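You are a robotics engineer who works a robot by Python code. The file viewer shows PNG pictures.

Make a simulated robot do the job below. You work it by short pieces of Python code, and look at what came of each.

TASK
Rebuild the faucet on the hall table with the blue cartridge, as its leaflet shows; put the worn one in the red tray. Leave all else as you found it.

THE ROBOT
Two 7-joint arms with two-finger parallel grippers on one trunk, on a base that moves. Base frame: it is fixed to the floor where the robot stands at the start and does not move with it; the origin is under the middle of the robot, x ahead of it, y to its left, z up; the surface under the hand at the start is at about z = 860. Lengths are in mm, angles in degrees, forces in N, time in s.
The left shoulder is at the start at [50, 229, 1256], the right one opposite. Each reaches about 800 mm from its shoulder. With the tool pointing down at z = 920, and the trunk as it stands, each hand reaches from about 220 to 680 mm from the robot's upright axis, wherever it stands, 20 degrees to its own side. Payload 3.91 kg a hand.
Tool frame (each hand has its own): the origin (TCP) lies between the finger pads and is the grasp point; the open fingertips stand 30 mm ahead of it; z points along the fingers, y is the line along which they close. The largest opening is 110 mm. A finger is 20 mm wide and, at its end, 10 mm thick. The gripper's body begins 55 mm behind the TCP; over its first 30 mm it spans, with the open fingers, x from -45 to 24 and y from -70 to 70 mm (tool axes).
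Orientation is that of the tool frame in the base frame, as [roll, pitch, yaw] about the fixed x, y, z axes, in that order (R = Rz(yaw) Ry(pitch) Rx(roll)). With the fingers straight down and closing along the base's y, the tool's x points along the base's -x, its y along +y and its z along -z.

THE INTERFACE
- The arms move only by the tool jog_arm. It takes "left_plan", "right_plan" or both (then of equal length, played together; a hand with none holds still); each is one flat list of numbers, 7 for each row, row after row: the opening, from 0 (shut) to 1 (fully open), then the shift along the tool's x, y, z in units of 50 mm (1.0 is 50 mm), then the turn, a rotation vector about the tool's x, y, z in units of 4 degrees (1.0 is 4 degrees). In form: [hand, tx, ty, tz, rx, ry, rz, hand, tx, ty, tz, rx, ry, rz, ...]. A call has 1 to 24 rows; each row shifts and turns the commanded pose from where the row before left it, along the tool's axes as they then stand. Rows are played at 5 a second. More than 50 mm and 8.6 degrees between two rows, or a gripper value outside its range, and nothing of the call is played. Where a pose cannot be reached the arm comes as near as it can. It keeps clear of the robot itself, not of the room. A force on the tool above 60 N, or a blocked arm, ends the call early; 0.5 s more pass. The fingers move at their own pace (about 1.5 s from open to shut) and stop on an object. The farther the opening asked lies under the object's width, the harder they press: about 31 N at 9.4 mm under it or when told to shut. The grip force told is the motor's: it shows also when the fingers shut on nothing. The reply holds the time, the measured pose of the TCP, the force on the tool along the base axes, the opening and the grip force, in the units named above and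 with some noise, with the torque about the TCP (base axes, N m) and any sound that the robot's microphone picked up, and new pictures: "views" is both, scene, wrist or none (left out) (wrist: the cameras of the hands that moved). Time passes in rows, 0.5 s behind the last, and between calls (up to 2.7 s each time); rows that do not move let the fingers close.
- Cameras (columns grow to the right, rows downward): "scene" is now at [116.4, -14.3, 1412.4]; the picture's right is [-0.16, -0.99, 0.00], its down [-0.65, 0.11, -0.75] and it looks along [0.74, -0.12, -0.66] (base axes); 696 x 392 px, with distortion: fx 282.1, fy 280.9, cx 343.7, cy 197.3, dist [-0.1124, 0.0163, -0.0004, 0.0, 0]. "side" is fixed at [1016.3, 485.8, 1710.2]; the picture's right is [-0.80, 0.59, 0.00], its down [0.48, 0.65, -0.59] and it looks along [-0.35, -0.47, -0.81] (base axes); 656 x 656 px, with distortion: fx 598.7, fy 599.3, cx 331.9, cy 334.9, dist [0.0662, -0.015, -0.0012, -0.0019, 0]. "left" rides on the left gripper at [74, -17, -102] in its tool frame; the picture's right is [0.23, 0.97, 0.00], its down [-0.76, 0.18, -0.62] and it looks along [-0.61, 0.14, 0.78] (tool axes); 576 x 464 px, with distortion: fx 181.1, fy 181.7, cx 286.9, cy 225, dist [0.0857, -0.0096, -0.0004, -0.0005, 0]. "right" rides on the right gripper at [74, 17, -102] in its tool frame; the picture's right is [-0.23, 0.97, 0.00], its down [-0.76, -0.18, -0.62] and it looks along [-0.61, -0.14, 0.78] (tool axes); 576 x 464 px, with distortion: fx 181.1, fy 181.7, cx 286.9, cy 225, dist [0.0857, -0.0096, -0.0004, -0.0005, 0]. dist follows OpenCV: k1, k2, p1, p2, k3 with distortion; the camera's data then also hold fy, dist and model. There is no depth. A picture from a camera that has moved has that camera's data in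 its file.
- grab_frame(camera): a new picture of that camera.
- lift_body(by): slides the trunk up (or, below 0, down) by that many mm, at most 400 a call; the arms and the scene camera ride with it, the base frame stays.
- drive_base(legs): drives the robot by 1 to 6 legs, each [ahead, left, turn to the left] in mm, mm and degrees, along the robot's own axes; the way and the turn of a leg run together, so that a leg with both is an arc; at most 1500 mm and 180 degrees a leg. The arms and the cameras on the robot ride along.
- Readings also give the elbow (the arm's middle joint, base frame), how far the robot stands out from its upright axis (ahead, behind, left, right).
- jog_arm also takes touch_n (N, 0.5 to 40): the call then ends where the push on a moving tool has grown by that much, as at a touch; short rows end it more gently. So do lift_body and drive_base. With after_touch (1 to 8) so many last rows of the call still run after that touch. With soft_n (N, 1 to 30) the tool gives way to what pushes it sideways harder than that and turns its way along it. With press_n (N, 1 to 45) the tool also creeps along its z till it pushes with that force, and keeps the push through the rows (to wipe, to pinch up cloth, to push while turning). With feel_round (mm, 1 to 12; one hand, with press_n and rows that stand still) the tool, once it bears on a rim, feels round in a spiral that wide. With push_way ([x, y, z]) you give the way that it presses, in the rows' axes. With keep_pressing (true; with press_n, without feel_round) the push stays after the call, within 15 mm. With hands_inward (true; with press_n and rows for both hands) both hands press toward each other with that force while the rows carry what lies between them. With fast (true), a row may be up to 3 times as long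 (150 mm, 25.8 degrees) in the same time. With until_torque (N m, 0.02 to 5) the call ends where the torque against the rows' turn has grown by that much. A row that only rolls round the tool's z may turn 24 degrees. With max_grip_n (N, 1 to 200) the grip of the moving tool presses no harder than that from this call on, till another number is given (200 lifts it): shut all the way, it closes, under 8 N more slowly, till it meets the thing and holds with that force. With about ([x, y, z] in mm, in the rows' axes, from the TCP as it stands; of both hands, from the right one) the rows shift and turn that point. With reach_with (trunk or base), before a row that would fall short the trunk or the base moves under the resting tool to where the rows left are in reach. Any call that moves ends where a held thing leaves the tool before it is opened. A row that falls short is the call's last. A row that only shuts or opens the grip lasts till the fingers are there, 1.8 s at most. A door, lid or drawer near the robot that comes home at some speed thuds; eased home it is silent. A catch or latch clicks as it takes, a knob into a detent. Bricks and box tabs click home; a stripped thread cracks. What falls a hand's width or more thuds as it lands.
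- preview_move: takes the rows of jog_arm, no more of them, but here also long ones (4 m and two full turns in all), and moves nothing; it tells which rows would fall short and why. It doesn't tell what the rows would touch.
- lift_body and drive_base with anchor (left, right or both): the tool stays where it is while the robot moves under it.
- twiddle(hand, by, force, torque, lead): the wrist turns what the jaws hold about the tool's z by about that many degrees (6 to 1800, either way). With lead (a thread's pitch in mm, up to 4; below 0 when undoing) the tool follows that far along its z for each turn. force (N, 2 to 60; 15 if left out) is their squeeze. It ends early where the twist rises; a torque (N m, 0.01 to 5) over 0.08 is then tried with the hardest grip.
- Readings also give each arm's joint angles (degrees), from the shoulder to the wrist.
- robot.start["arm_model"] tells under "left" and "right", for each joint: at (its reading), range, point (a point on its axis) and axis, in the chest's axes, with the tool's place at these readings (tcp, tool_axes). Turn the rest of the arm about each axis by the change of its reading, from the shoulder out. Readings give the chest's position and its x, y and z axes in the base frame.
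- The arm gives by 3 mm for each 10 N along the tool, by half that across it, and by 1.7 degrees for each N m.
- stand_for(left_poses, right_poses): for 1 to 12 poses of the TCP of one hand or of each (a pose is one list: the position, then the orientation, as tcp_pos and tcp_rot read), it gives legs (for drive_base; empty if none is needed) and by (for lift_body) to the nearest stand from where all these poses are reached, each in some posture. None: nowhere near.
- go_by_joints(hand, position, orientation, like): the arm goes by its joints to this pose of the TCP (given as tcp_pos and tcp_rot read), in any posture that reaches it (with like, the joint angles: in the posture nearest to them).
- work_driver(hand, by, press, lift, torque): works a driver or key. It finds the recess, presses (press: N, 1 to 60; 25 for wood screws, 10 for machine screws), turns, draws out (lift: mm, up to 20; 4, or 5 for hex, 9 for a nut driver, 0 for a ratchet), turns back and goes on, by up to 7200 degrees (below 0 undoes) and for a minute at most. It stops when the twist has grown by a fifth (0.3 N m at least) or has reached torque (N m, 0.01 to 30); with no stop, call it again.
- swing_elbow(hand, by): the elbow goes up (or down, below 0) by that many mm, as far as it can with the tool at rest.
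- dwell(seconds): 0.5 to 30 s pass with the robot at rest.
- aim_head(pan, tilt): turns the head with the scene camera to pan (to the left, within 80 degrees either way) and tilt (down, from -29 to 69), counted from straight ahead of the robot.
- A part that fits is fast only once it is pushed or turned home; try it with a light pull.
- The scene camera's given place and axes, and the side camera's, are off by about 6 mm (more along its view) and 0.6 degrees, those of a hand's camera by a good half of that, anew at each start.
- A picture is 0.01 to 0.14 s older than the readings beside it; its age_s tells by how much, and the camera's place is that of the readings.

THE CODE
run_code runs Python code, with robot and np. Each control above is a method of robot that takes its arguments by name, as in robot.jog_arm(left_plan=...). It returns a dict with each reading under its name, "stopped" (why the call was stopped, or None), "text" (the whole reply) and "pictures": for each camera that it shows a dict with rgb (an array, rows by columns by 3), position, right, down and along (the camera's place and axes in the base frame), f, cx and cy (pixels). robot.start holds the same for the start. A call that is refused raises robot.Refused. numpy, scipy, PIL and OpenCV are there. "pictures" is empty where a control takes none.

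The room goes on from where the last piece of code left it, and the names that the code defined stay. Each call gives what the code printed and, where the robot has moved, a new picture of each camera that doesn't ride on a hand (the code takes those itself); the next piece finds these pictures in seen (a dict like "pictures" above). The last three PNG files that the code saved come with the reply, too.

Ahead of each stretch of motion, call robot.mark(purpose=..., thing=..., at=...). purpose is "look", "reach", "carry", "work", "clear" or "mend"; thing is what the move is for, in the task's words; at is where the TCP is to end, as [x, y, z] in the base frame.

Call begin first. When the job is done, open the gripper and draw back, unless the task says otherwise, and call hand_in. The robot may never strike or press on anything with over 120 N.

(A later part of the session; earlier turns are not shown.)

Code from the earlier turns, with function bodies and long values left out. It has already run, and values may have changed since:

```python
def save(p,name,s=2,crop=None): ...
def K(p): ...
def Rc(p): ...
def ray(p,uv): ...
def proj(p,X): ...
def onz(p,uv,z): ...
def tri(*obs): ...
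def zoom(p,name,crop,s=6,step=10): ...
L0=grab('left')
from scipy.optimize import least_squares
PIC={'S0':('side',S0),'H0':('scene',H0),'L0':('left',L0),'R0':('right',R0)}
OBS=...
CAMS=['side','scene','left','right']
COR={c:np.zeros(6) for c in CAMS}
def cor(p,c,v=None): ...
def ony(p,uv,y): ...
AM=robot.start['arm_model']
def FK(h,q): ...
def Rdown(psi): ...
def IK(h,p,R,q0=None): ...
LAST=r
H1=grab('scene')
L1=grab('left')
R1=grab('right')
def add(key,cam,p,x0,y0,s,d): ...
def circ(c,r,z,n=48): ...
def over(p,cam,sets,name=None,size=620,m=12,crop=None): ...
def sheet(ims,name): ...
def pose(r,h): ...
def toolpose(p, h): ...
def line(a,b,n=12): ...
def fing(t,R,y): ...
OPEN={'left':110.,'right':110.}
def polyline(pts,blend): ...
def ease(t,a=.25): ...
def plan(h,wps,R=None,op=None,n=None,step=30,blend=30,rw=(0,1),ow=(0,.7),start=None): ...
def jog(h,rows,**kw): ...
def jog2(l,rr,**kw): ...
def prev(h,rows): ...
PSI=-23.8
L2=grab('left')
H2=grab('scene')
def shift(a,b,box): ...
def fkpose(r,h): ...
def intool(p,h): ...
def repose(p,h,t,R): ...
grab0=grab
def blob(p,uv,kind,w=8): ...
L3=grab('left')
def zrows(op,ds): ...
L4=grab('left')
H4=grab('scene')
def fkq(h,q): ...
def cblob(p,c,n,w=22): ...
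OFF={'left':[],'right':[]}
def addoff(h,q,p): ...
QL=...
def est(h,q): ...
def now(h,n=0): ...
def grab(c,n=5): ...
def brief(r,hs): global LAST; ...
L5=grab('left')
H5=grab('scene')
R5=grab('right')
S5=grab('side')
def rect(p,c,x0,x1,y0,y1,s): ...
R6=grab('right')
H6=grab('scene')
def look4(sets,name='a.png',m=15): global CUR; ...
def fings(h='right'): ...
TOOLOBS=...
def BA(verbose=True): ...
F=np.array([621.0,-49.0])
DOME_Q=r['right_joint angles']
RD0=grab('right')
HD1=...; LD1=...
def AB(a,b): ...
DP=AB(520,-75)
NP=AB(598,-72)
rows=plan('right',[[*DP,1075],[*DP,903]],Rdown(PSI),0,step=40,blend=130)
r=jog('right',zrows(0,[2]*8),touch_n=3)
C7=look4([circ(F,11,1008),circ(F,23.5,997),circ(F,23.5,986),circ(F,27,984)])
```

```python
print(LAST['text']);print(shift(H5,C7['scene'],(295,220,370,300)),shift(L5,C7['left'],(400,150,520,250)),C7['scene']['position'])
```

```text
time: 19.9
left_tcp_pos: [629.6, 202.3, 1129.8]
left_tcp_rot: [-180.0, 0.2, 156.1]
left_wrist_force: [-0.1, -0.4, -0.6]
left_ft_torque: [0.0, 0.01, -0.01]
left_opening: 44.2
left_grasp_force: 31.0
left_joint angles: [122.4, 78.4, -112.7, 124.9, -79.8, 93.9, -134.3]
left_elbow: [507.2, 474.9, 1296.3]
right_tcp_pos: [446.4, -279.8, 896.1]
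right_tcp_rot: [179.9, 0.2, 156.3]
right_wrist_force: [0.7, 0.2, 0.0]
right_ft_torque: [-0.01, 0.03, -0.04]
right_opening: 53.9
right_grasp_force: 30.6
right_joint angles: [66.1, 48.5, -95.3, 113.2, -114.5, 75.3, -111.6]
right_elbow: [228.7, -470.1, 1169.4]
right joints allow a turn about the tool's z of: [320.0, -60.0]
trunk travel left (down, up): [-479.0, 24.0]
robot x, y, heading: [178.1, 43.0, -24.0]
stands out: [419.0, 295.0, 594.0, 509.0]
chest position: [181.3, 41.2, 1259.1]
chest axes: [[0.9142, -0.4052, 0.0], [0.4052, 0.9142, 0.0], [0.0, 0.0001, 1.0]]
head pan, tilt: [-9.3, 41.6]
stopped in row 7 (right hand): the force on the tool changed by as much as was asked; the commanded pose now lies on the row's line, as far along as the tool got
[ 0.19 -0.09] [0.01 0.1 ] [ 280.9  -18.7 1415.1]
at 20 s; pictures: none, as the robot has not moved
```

```python
for box in [(100,300,175,365),(150,160,182,200),(560,30,660,70)]: print(shift(H5,C7['scene'],box))
print(blob(H5,(255,275),'r',5),blob(HD1,(255,275),'r',5),blob(C7['scene'],(255,275),'r',5))
print(blob(L5,(103,157),'r'),blob(LD1,(103,157),'r'),blob(C7['left'],(103,157),'r'))
for box in [(400,150,520,250),(215,100,280,170),(490,140,540,200)]: print(shift(L5,C7['left'],box))
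print(shift(S5,C7['side'],(420,200,500,330)))
```

```text
[-0.   -0.05]
[ 0.1  -0.06]
[-0.03  0.05]
(np.float64(255.49407474931633), np.float64(275.7319963536919)) (np.float64(255.55362053162236), np.float64(275.7213565536205)) (np.float64(255.63571990558614), np.float64(275.6711250983478))
(np.float64(103.0526092490454), np.float64(156.6728892660161)) (np.float64(103.11655200323756), np.float64(156.74301902063942)) (np.float64(103.04780487804878), np.float64(156.87170731707317))
[0.01 0.1 ]
[0.03 0.05]
[-0.08  0.09]
[ 0.02 -0.03]
at 20 s; pictures: none, as the robot has not moved
```

```python
DOME_PQ=LAST['right_joint angles'];DOME_P=now('right')[0];RD2=C7['right']
robot.mark(purpose='clear',thing='dome',at=[*DOME_P[:2],896])
r=jog('right',zrows(72,[0]));RD3=grab('right')
rows=plan('right',[[*DOME_P[:2],1095],[*F,1095],[*F,1024]],Rdown(-54),64,step=42,blend=[130,35],rw=(.15,.8));print(len(rows),prev('right',rows))
robot.mark(purpose='reach',thing='nut',at=[*F,1024])
r=jog('right',rows)
C8=look4([circ(F,11,1008),circ(F,23.5,997),circ(F,23.5,986),circ(F,27,984),fings()])
```

```text
time: 20.4 | left_mean force: [0.31, -0.04, -0.88] | right_mean force: [-0.16, -0.03, -0.19] | right joints allow a turn about the tool's z of: [320.0, -60.0] | stopped: None [-479.0, 24.0] [178.1, 43.0, -24.0]
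  right est [ 445.98 -279.42  894.77] read [446.3, -279.8, 896.0] rot [179.9, 0.2, 156.3] F [0.3, 0.6, 1.0] T [0.02, 0.0, 0.01] open 72.0 grip 0.0 q [66.1, 48.5, -95.3, 113.2, -114.5, 75.3, -111.6] elb [228.7, -470.1, 1169.4]
16 every row is in reach
time: 24.0 | right joints allow a turn about the tool's z of: [250.0, -100.0] | stopped: None [-479.0, 24.0] [178.1, 43.0, -24.0]
  right est [ 621.03  -47.8  1025.04] read [621.8, -47.0, 1022.8] rot [-179.6, 0.0, 125.8] F [-0.7, -0.4, 0.0] T [0.0, -0.01, -0.02] open 63.2 grip 0.0 q [83.3, -3.4, -89.3, 74.2, -96.7, 89.6, -72.1] elb [429.9, -277.2, 1220.9]
at 24 s; pictures: scene, side, a.png
```

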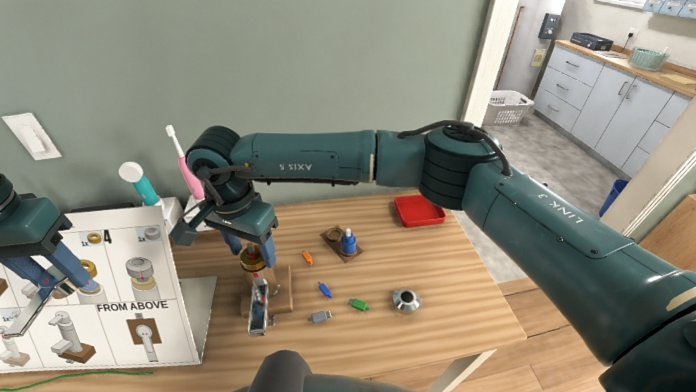

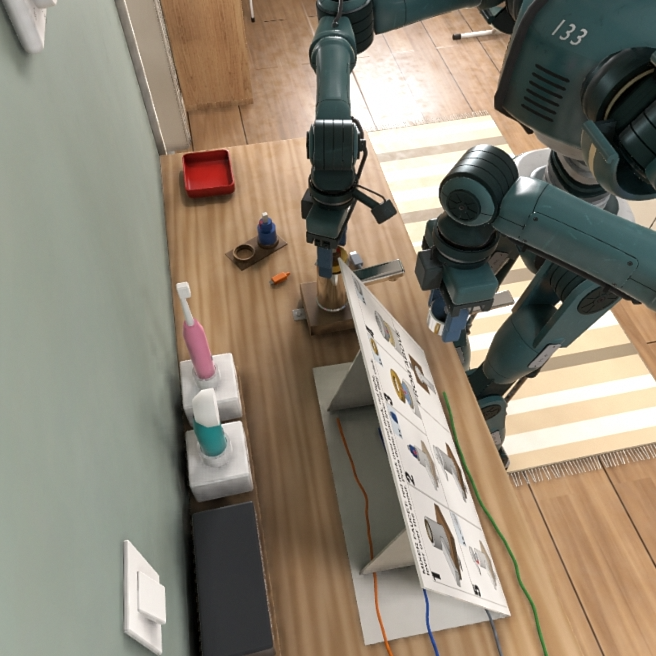

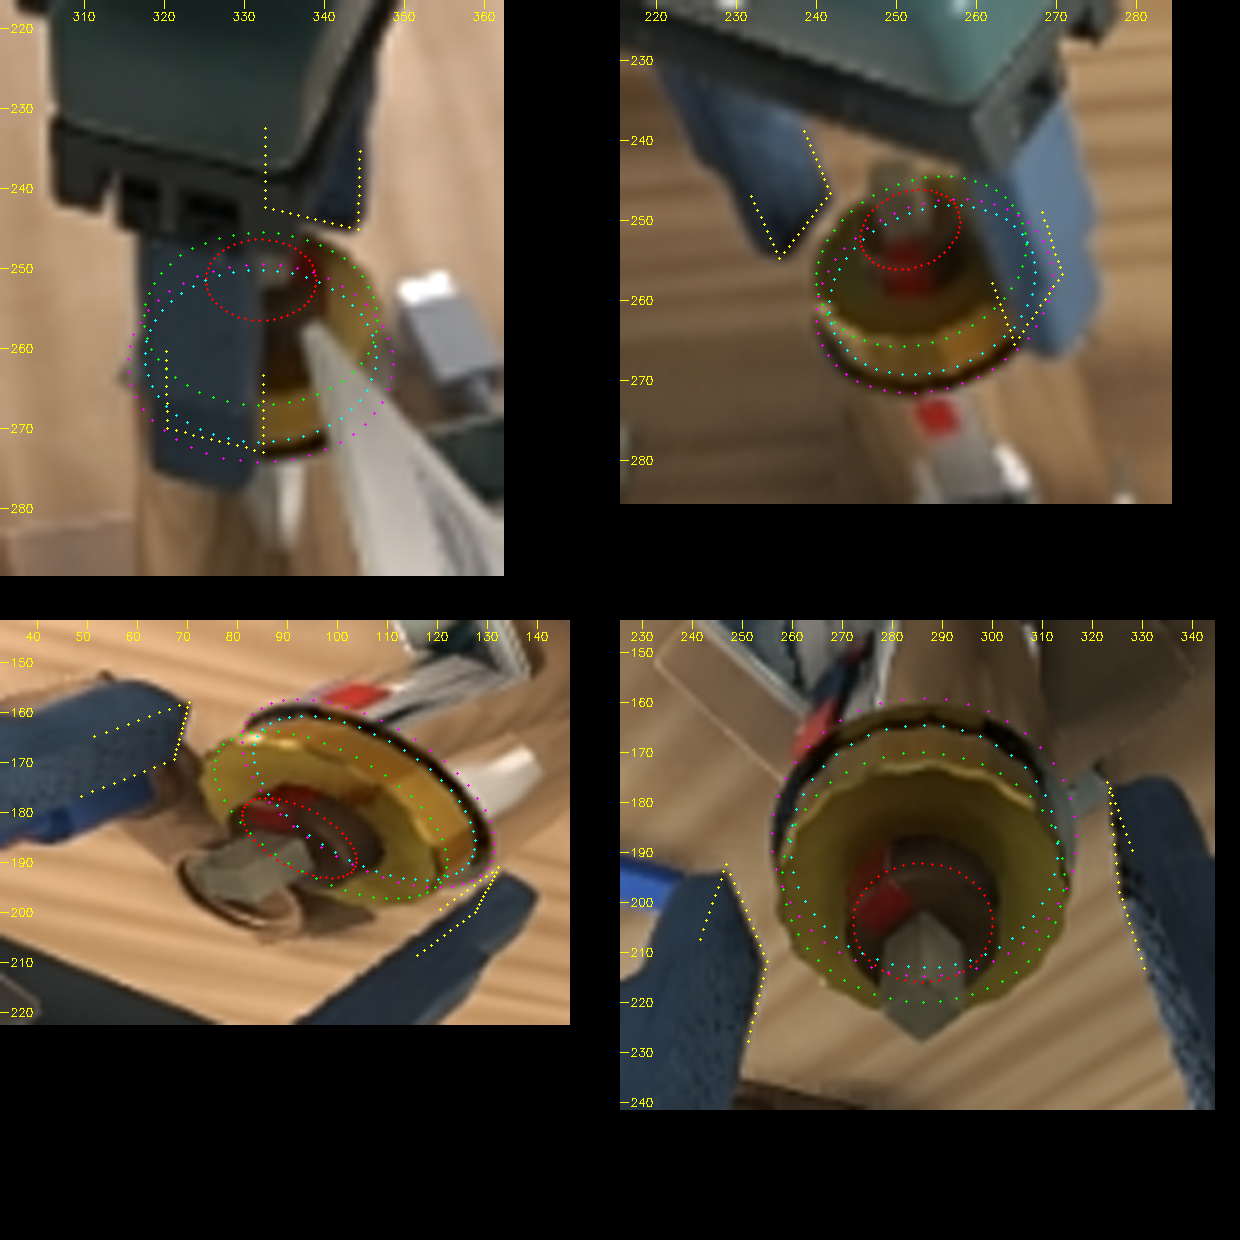

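```python
print(LAST['text']);print(C8['scene']['position'],C8['scene']['along'].tolist(),H5['along'].tolist())
for box in [(100,300,175,365),(395,195,445,230),(560,30,660,70),(500,320,530,345)]: print(shift(H5,C8['scene'],box))
for box in [(400,150,520,250),(215,100,280,170),(490,140,540,200)]: print(shift(L5,C8['left'],box))
print(shift(S5,C8['side'],(420,200,500,330)),shift(S5,C8['side'],(530,20,600,110)))
print(now('left')[0],L5['tool'][0])
```

```text
time: 24.0
left_tcp_pos: [629.7, 202.2, 1129.8]
left_tcp_rot: [-180.0, 0.2, 156.1]
left_wrist_force: [0.7, -0.1, -0.4]
left_ft_torque: [-0.03, 0.02, 0.0]
left_opening: 44.2
left_grasp_force: 31.5
left_joint angles: [122.8, 78.2, -112.4, 124.7, -79.3, 94.4, -134.3]
left_elbow: [505.7, 475.0, 1292.6]
right_tcp_pos: [621.8, -47.0, 1022.8]
right_tcp_rot: [-179.6, 0.0, 125.8]
right_wrist_force: [-0.7, -0.4, 0.0]
right_ft_torque: [0.0, -0.01, -0.02]
right_opening: 63.2
right_grasp_force: 0.0
right_joint angles: [83.3, -3.4, -89.3, 74.2, -96.7, 89.6, -72.1]
right_elbow: [429.9, -277.2, 1220.9]
right joints allow a turn about the tool's z of: [250.0, -100.0]
trunk travel left (down, up): [-479.0, 24.0]
robot x, y, heading: [178.1, 43.0, -24.0]
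stands out: [488.0, 295.0, 594.0, 295.0]
chest position: [180.6, 40.4, 1255.3]
chest axes: [[0.9142, -0.4052, -0.0001], [0.4052, 0.9142, 0.0001], [0.0, -0.0001, 1.0]]
head pan, tilt: [-9.3, 41.6]
[ 280.9  -18.8 1411.4] [0.626, -0.4099, -0.6634] [0.626, -0.41, -0.6634]
[-1.1  -0.95]
[3.29 0.36]
[ 0.22 -0.43]
[ 0.98 -0.68]
[0.09 0.01]
[0.17 0.  ]
[0.06 0.  ]
[-0.18 -0.24] [-0.95  2.81]
[ 629.82  201.55 1132.41] [ 629.66  201.87 1128.55]
at 24 s; pictures: none, as the robot has not moved
```

```python
print([p['position'][2] for p in(H1,H2,H4,H5,H6,HD1,C7['scene'],C8['scene'])])
for h in OFF: print(h,np.array([o[1] for o in OFF[h]]).T)
```

```text
[np.float64(1412.3), np.float64(1412.3), np.float64(1411.5), np.float64(1415.1), np.float64(1415.1), np.float64(1415.1), np.float64(1415.1), np.float64(1411.4)]
left [[ 0.39  0.89  0.68 -1.22  0.4   0.6   0.4   0.69  0.74]
 [-1.39 -1.59 -1.76 -2.36 -1.73 -0.3  -1.4  -1.   -2.17]
 [-0.04 -1.49 -0.08 -2.38 -1.9  -1.54 -0.89  3.26  1.96]]
right [[ 1.16 -0.04  0.83 -0.11  1.03  0.09  0.2   0.51  0.35 -0.33  0.55  0.77  0.41 -1.14  0.31 -1.15  1.19  0.36]
 [-0.45 -0.35 -1.2  -1.41 -0.42  0.87 -0.15 -0.69 -1.53 -1.49 -0.07 -2.04 -1.08 -0.08 -1.08 -0.08  0.2  -0.77]
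 [ 0.   -1.    3.07  1.26  3.11  1.48  1.6   1.36  2.61  0.98  3.2   2.07  3.99  1.97  3.89  1.86 -1.05 -2.28]]
at 24 s; pictures: none, as the robot has not moved
```

```python
for i in(7,8): OFF['left'][i][1][2]-=3
for i in range(2,16): OFF['right'][i][1][2]-=3
for i in(16,17): OFF['right'][i][1][2]+=.8
DZ=-.8
def now(h,n=0):
    a,B=est(h,LAST[h+'_joint angles']);return a+[0,0,DZ],B
def brief(r,hs):
    global LAST,DZ;LAST=r;DZ=grab0('scene',1)['position'][2]-1412.2
    skip=('left_','right_','trunk','robot x','stands','chest','head pan')
    print(' | '.join(l for l in r['text'].split('\n') if not l.startswith(skip) or 'mean' in l),'| DZ %.1f'%DZ,r['robot x, y, heading'])
    for h in hs:
        addoff(h,r[h+'_joint angles'],np.array(r[h+'_tcp_pos'])-[0,0,DZ]);addoff(h,r[h+'_joint angles'],toolpose(grab0(h,1),h)[0]-[0,0,DZ])
        print(' ',h,'est',now(h)[0],'read',r[h+'_tcp_pos'],'rot',r[h+'_tcp_rot'],'F',r[h+'_wrist_force'],'T',r[h+'_ft_torque'],'open',r[h+'_opening'],'grip',r[h+'_grasp_force'],'q',r[h+'_joint angles'],'elb',r[h+'_elbow'])
print(now('right')[0],est('right',DOME_Q)[0]+[0,0,2.9],est('right',DOME_PQ)[0]+[0,0,2.9])
robot.mark(purpose='reach',thing='nut',at=[*F,1017])
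r=jog('right',plan('right',[[621.2,-48.7,1017]],Rdown(-54),54,n=2,ow=(0,1))+zrows(0,[0]))
NUT_P0=now('right')
CN0=look4([circ(F,11,1008),circ(F,23.5,997),circ(F,23.5,986),circ(F,27,984),fings()])
```

```text
[ 621.03  -47.8  1022.05] [ 621.32  -48.93 1019.01] [ 445.99 -279.42  894.8 ]
time: 25.6 | right joints allow a turn about the tool's z of: [260.0, -100.0] | DZ -0.8 [178.1, 43.0, -24.0]
  right est [ 620.8   -49.15 1016.87] read [621.8, -48.9, 1017.6] rot [179.8, -0.2, 125.9] F [2.3, 1.5, 0.9] T [-0.02, -0.04, 0.0] open 47.4 grip 30.6 q [82.7, -2.8, -89.5, 74.7, -97.1, 88.7, -72.3] elb [426.4, -282.2, 1216.2]
at 26 s; pictures: scene, side, a.png
```

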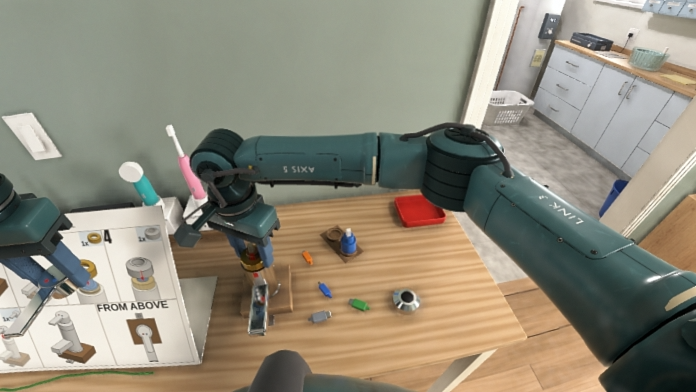

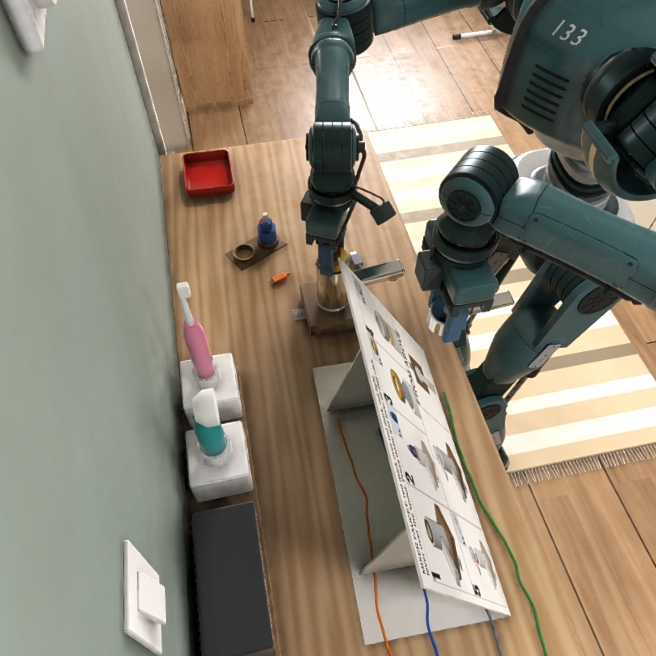

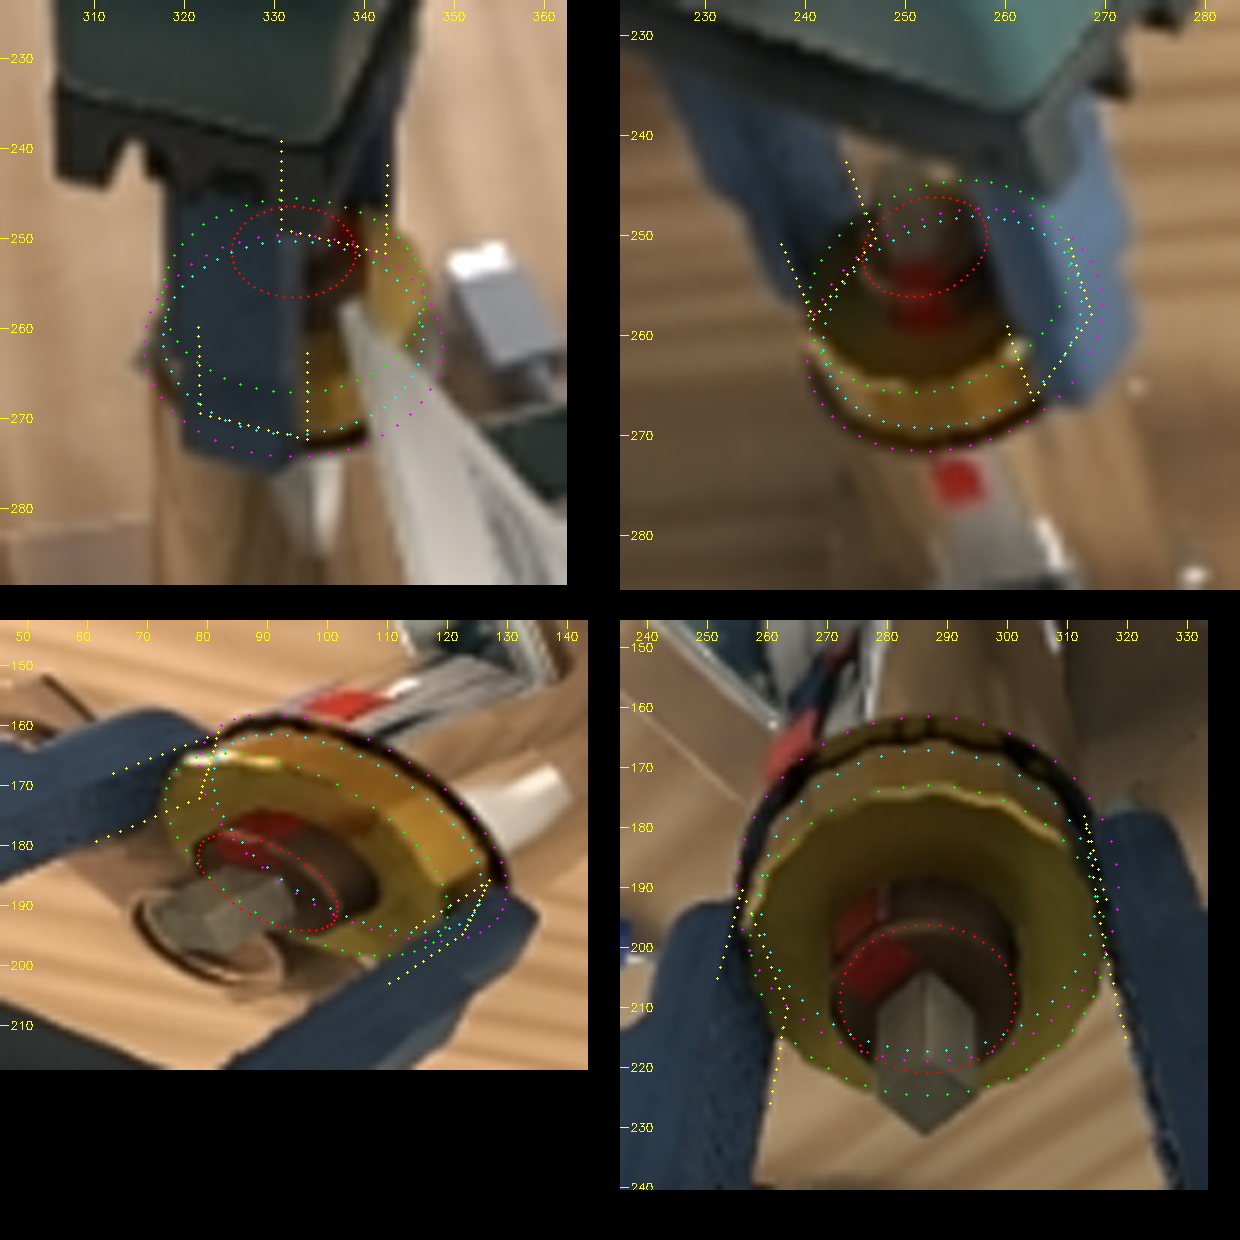

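```python
robot.mark(purpose='work',thing='nut',at=[*F,1019])
r=robot.twiddle(hand='right',by=-360,force=30,torque=1.5,lead=-2);brief(r,['right']);OPEN['right']=r['right_opening']
CN1=look4([circ(F,11,1008),circ(F,23.5,997),circ(F,23.5,999),circ(F,27,984),fings()])
```

```text
time: 40.6 | left_mean force: [0.19, -0.12, -1.11] | right_mean force: [-0.07, -0.16, -1.7] | fingers rolled: -360.0 | strokes: 3 | DZ -0.8 [178.1, 43.0, -24.0]
  right est [ 620.68  -47.28 1020.43] read [621.3, -48.8, 1022.2] rot [-179.6, -0.5, 126.1] F [-0.7, 0.2, -0.3] T [-0.03, 0.0, 0.02] open 71.7 grip 0.2 q [85.5, -3.4, -92.5, 74.0, -93.1, 86.8, -72.4] elb [429.2, -280.3, 1229.6]
at 41 s; pictures: scene, side, a.png
```

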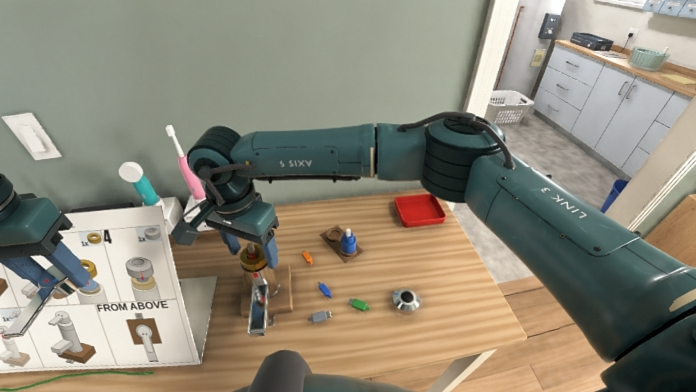

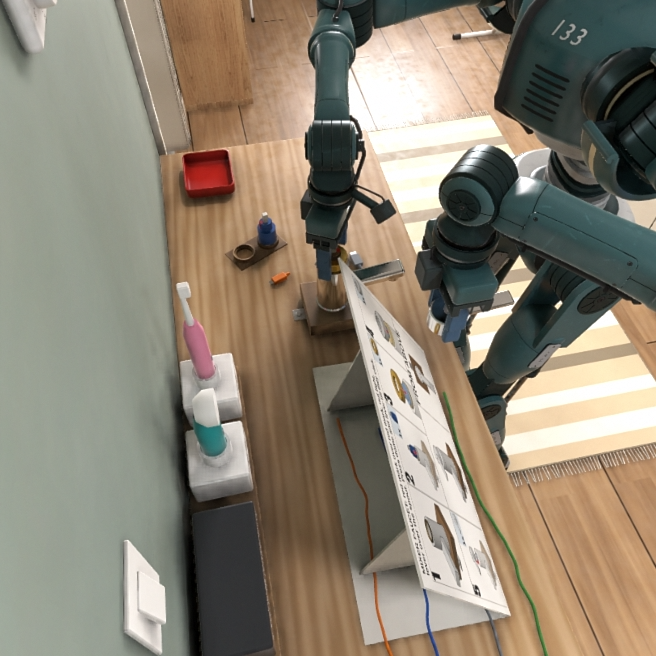

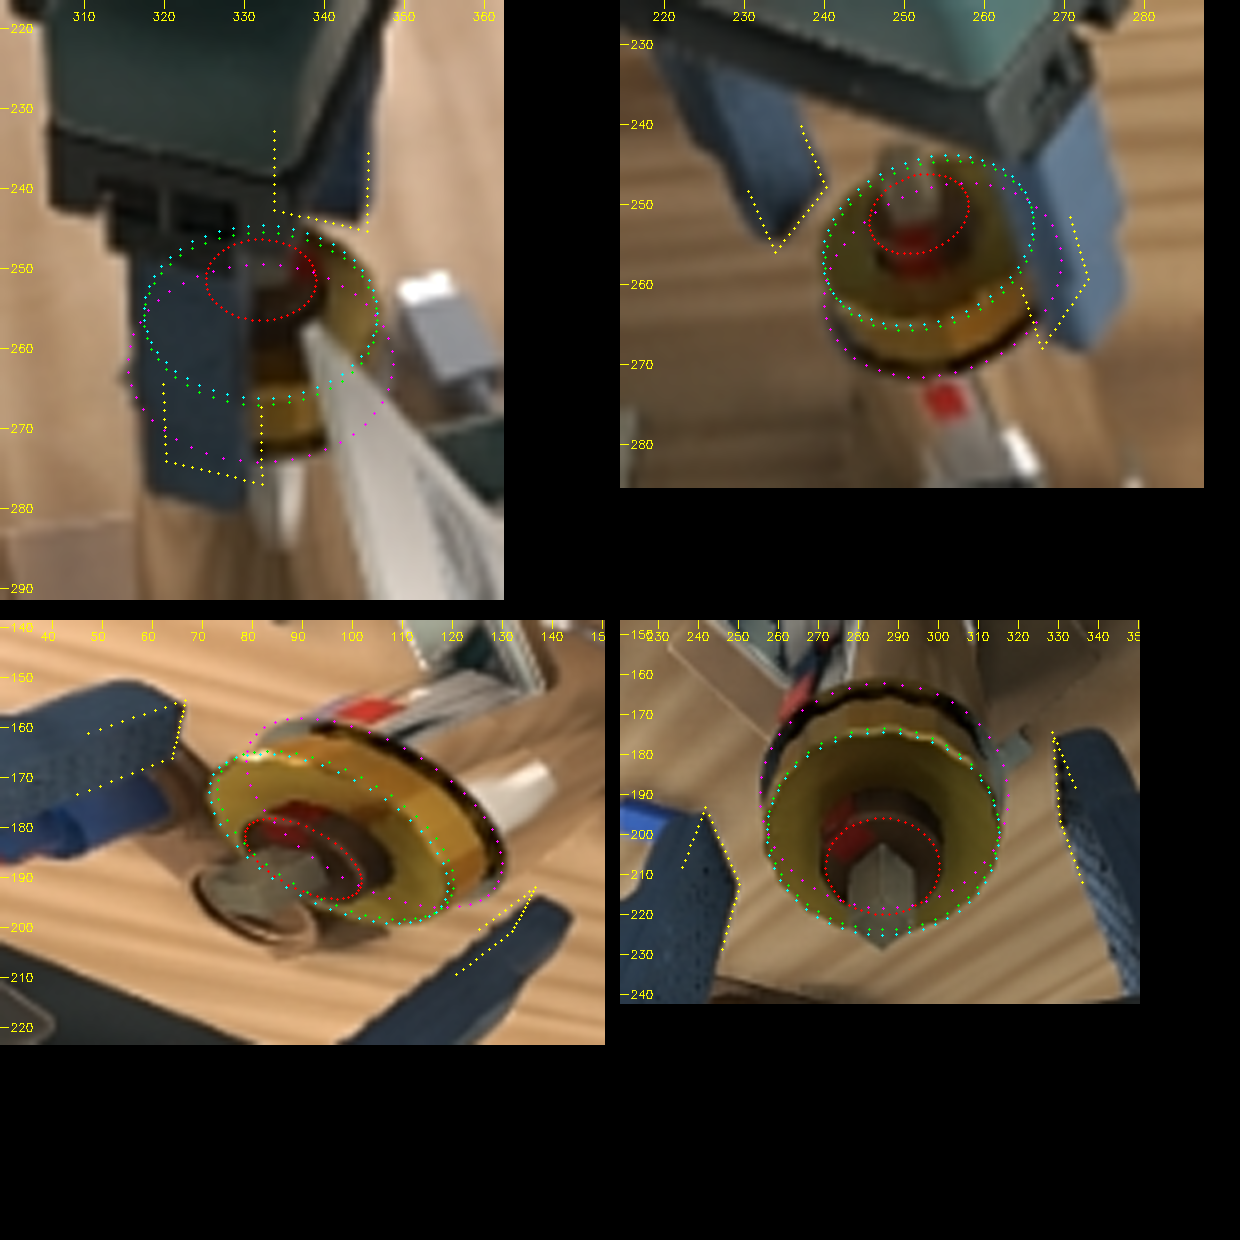

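```python
print(LAST['text'])
cr=(62,145,138,210)
sheet([zoom(C8['left'],None,cr,8),zoom(CN1['left'],None,cr,8),zoom(CN0['left'],None,cr,8),zoom({'rgb':np.clip(128+(CN1['left']['rgb'].astype(int)-C8['left']['rgb'])*2,0,255).astype(np.uint8)},None,cr,8)],'a.png')
q=cor(CN1['left'],'left');dpx=(proj(q,[*F,998])-proj(q,[*F,997]))[0];print(dpx)
for box in[(72,161,100,172),(100,160,128,180),(96,152,112,160)]: print(shift(C8['left'],CN1['left'],box))
```

```text
time: 40.6
left_tcp_pos: [629.8, 202.2, 1129.7]
left_tcp_rot: [-180.0, 0.2, 156.1]
left_wrist_force: [0.3, 0.1, -0.1]
left_mean force: [0.19, -0.12, -1.11]
left_ft_torque: [0.0, -0.03, -0.01]
left_opening: 44.2
left_grasp_force: 31.1
left_joint angles: [122.8, 78.2, -112.4, 124.7, -79.3, 94.4, -134.3]
left_elbow: [505.7, 475.0, 1292.6]
right_tcp_pos: [621.3, -48.8, 1022.2]
right_tcp_rot: [-179.6, -0.5, 126.1]
right_wrist_force: [-0.7, 0.2, -0.3]
right_mean force: [-0.07, -0.16, -1.7]
right_ft_torque: [-0.03, 0.0, 0.02]
right_opening: 71.7
right_grasp_force: 0.2
right_joint angles: [85.5, -3.4, -92.5, 74.0, -93.1, 86.8, -72.4]
right_elbow: [429.2, -280.3, 1229.6]
trunk travel left (down, up): [-475.0, 28.0]
robot x, y, heading: [178.1, 43.0, -24.0]
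stands out: [489.0, 295.0, 594.0, 295.0]
chest position: [180.7, 40.4, 1255.4]
chest axes: [[0.9142, -0.4052, -0.0001], [0.4052, 0.9142, -0.0001], [0.0002, 0.0, 1.0]]
head pan, tilt: [-9.3, 41.6]
fingers rolled: -360.0
strokes: 3
[-0.64  0.34]
[-0.49  0.05]
[-0.38 -0.01]
[-0.45 -0.15]
at 41 s; pictures: a.png
```

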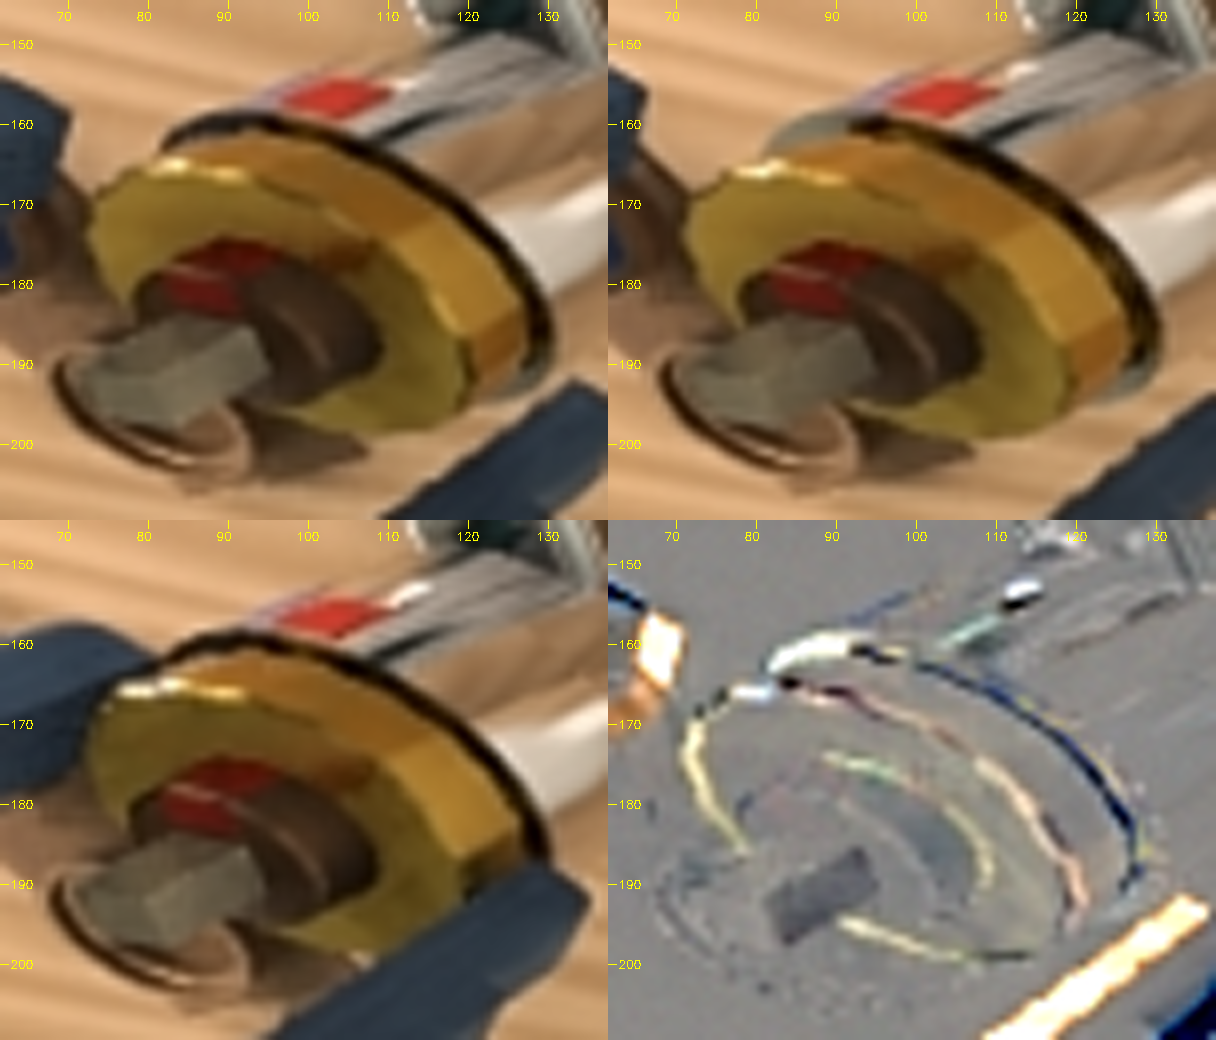

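```python
robot.mark(purpose='work',thing='nut',at=[*F,1021])
r=jog('right',plan('right',[[621.0,-48.2,1018.3]],None,54,n=2,ow=(0,1)))
r=robot.twiddle(hand='right',by=-1080,force=30,torque=1.0,lead=-1.5);brief(r,['right']);OPEN['right']=r['right_opening']
CN2=look4([circ(F,11,1008),circ(F,23.5,997),circ(F,23.5,1001),circ(F,27,984),fings()])
```

```text
time: 41.5 | right joints allow a turn about the tool's z of: [240.0, -100.0] | DZ -0.8 [178.1, 43.0, -24.0]
  right est [ 621.27  -48.62 1019.11] read [621.0, -49.3, 1019.1] rot [-179.6, -0.5, 126.1] F [0.3, -0.2, -0.8] T [-0.02, 0.02, -0.03] open 53.4 grip 0.1 q [85.4, -3.3, -92.6, 73.9, -93.2, 86.7, -72.5] elb [428.4, -280.1, 1230.1]
time: 72.0 | fingers rolled: -800.0 | strokes: 5 | stopped: it has come off its thread and is still held | DZ -0.8 [178.1, 43.0, -24.0]
  right est [ 619.39  -48.23 1027.34] read [619.9, -47.3, 1027.9] rot [-179.8, -0.8, -154.0] F [-0.3, 0.2, -0.3] T [0.01, 0.0, -0.04] open 47.7 grip 30.7 q [88.2, -3.5, -94.7, 74.5, -90.3, 85.8, -152.0] elb [430.5, -279.0, 1243.2]
at 72 s; pictures: scene, side, a.png
```

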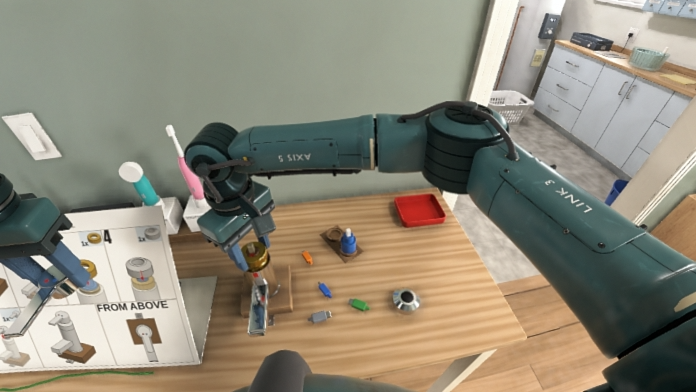

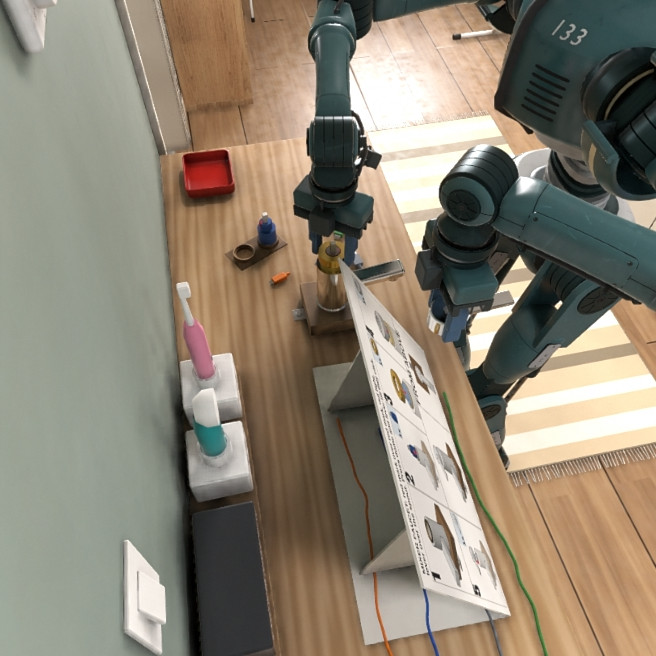

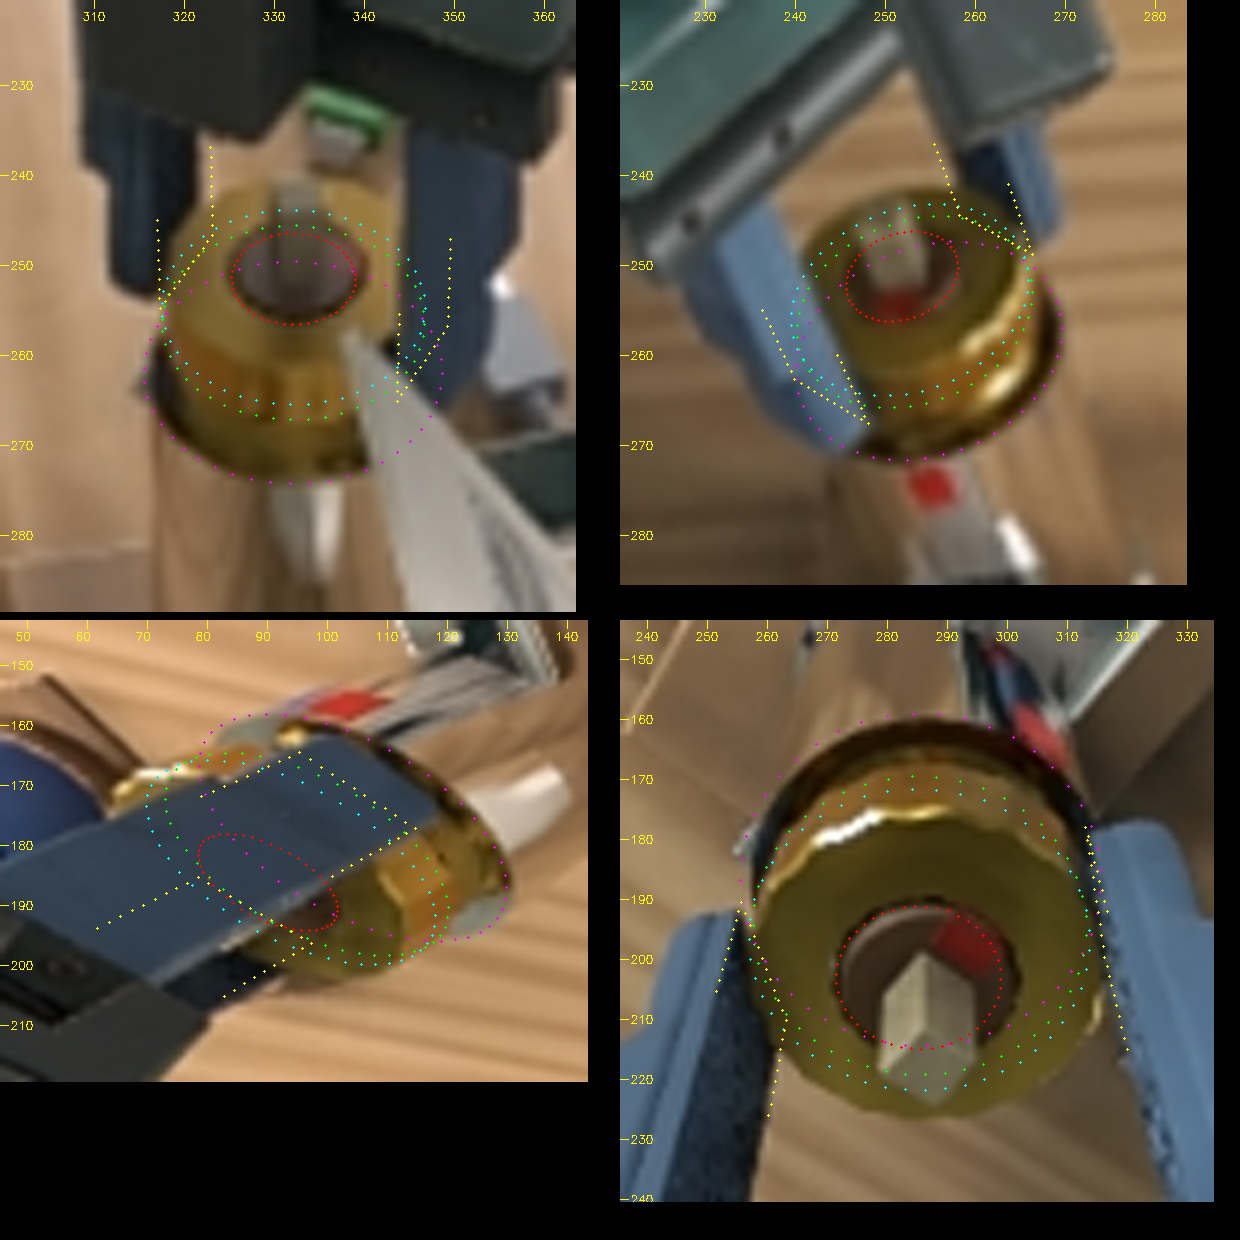

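```python
OPEN['right']=0
robot.mark(purpose='carry',thing='nut',at=[*NP,891])
r=jog('right',plan('right',[[620.3,-48.6,1075]],None,0,n=5))
CN3=look4([circ(F,11,1008),circ(F,17.5,994),circ(F,20,991),circ(F,27,984),fings()])
```

```text
time: 73.4 | right joints allow a turn about the tool's z of: [320.0, -20.0] | DZ -0.8 [178.1, 43.0, -24.0]
  right est [ 620.77  -49.23 1075.8 ] read [621.3, -48.7, 1076.0] rot [-179.9, -0.7, -153.9] F [0.2, 0.4, -0.5] T [0.0, -0.03, 0.0] open 47.7 grip 30.5 q [92.6, -3.3, -91.2, 74.5, -86.9, 90.1, -152.2] elb [430.0, -277.0, 1266.8]
at 73 s; pictures: scene, side, a.png
```

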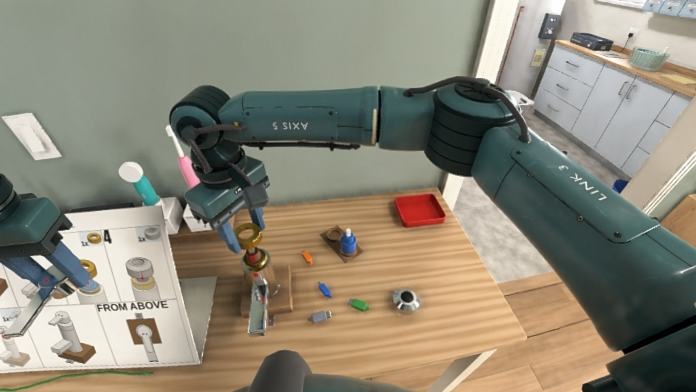

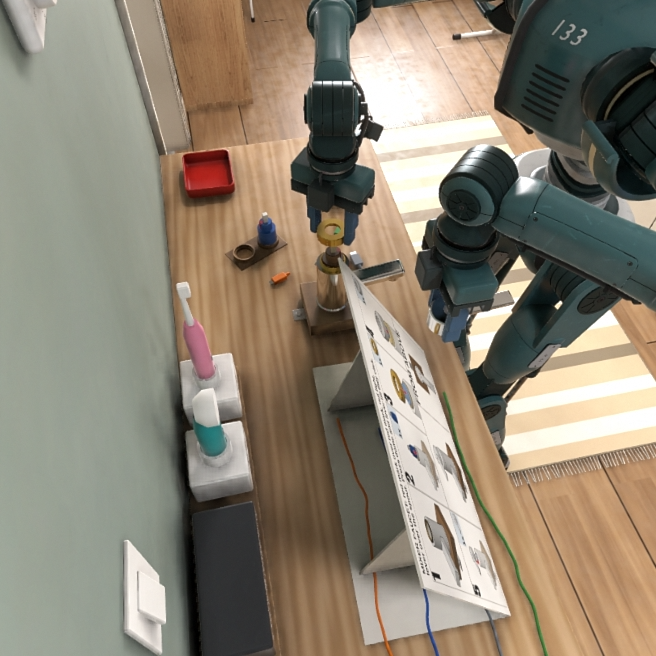

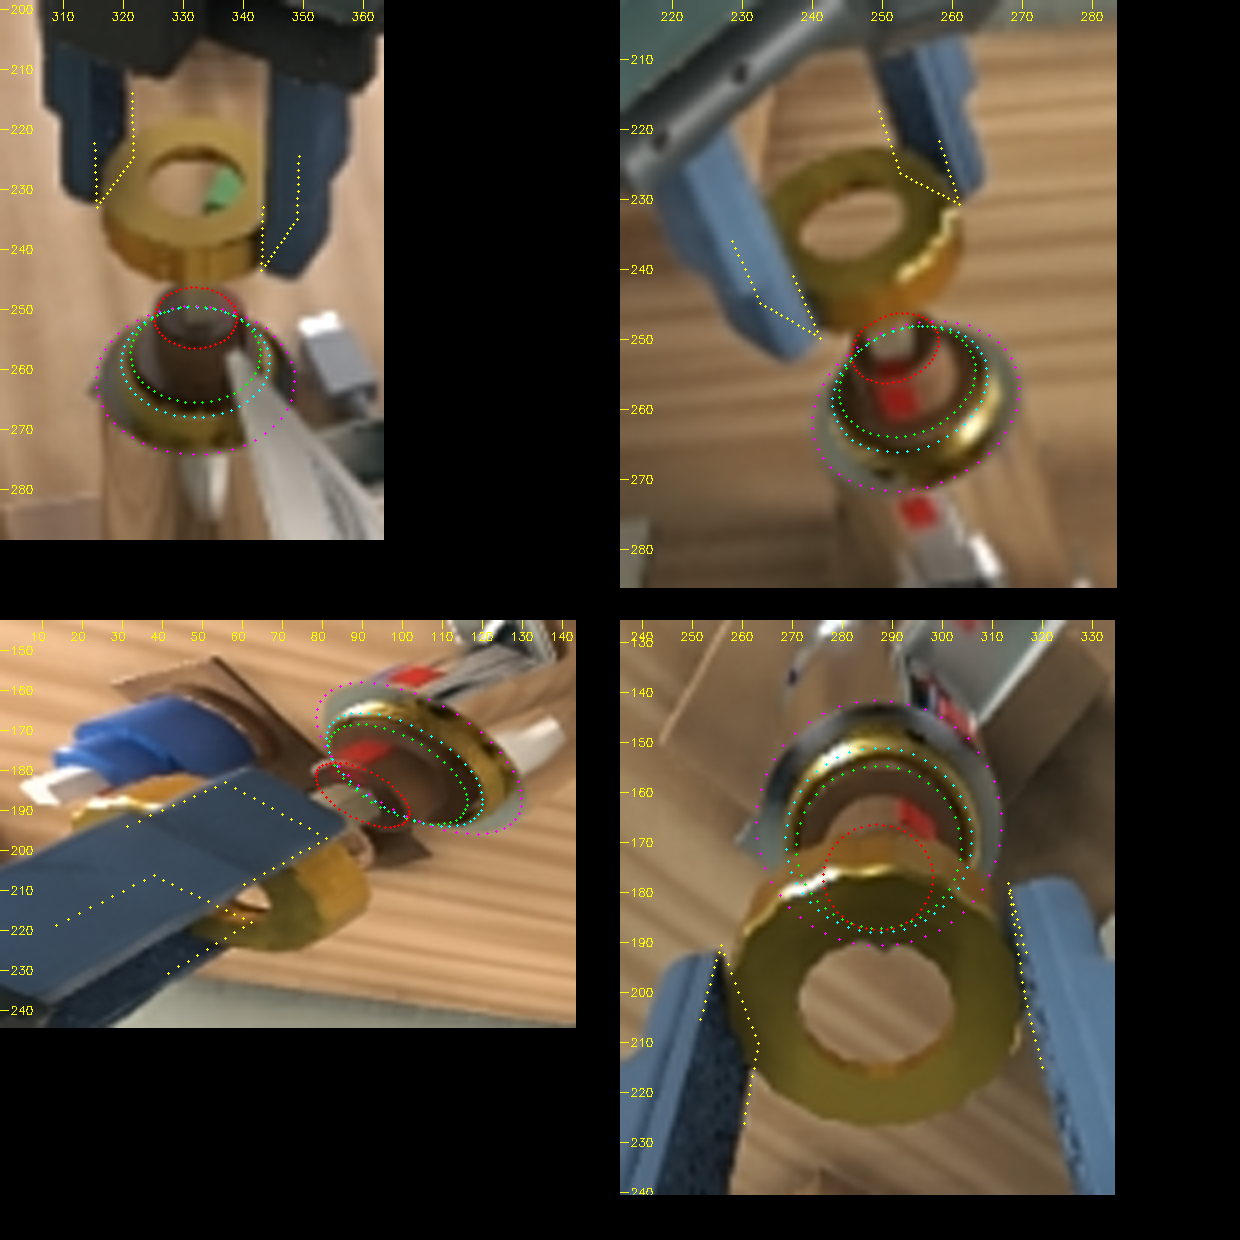

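```python
rows=plan('right',[[*NP,1075],[*NP,898]],Rdown(PSI),0,step=42,blend=120,rw=(0,.8));print(len(rows),prev('right',rows))
robot.mark(purpose='carry',thing='nut',at=[*NP,891])
r=jog('right',rows)
r=jog('right',zrows(0,[2]*8),touch_n=3)
CN4={c:grab(c) for c in CAMS}
sets=[circ(F,11.5,1008),circ(F,11.5,993),circ(F,17.5,993),circ(F,20,991),circ(F,27,984)]
sheet([over(CN4[c],c,sets) for c in CAMS[:3]]+[over(CN4['right'],'right',[fings()],m=25)],'a.png')
```

```text
14 every row is in reach
time: 76.7 | right joints allow a turn about the tool's z of: [300.0, -50.0] | DZ -0.7 [178.1, 43.0, -24.0]
  right est [ 517.24 -308.78  898.06] read [518.0, -308.6, 897.9] rot [-179.8, -0.2, 156.1] F [-0.3, 0.4, 0.3] T [-0.04, 0.02, 0.0] open 47.7 grip 30.7 q [75.6, 40.5, -101.1, 96.3, -103.8, 71.5, -120.8] elb [277.7, -454.1, 1190.4]
time: 78.4 | right joints allow a turn about the tool's z of: [300.0, -50.0] | stopped in row 6 (right hand): the force on the tool changed by as much as was asked; the commanded pose now lies on the row's line, as far along as the tool got | DZ -0.7 [178.1, 43.0, -24.0]
  right est [ 517.29 -308.5   890.32] read [517.1, -308.6, 889.9] rot [-179.8, -0.2, 156.2] F [-1.2, -0.3, 1.0] T [-0.02, 0.04, 0.0] open 47.7 grip 30.8 q [74.8, 40.1, -101.3, 95.5, -104.4, 70.8, -121.0] elb [280.0, -453.7, 1185.1]
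at 78 s; pictures: scene, side, a.png
```

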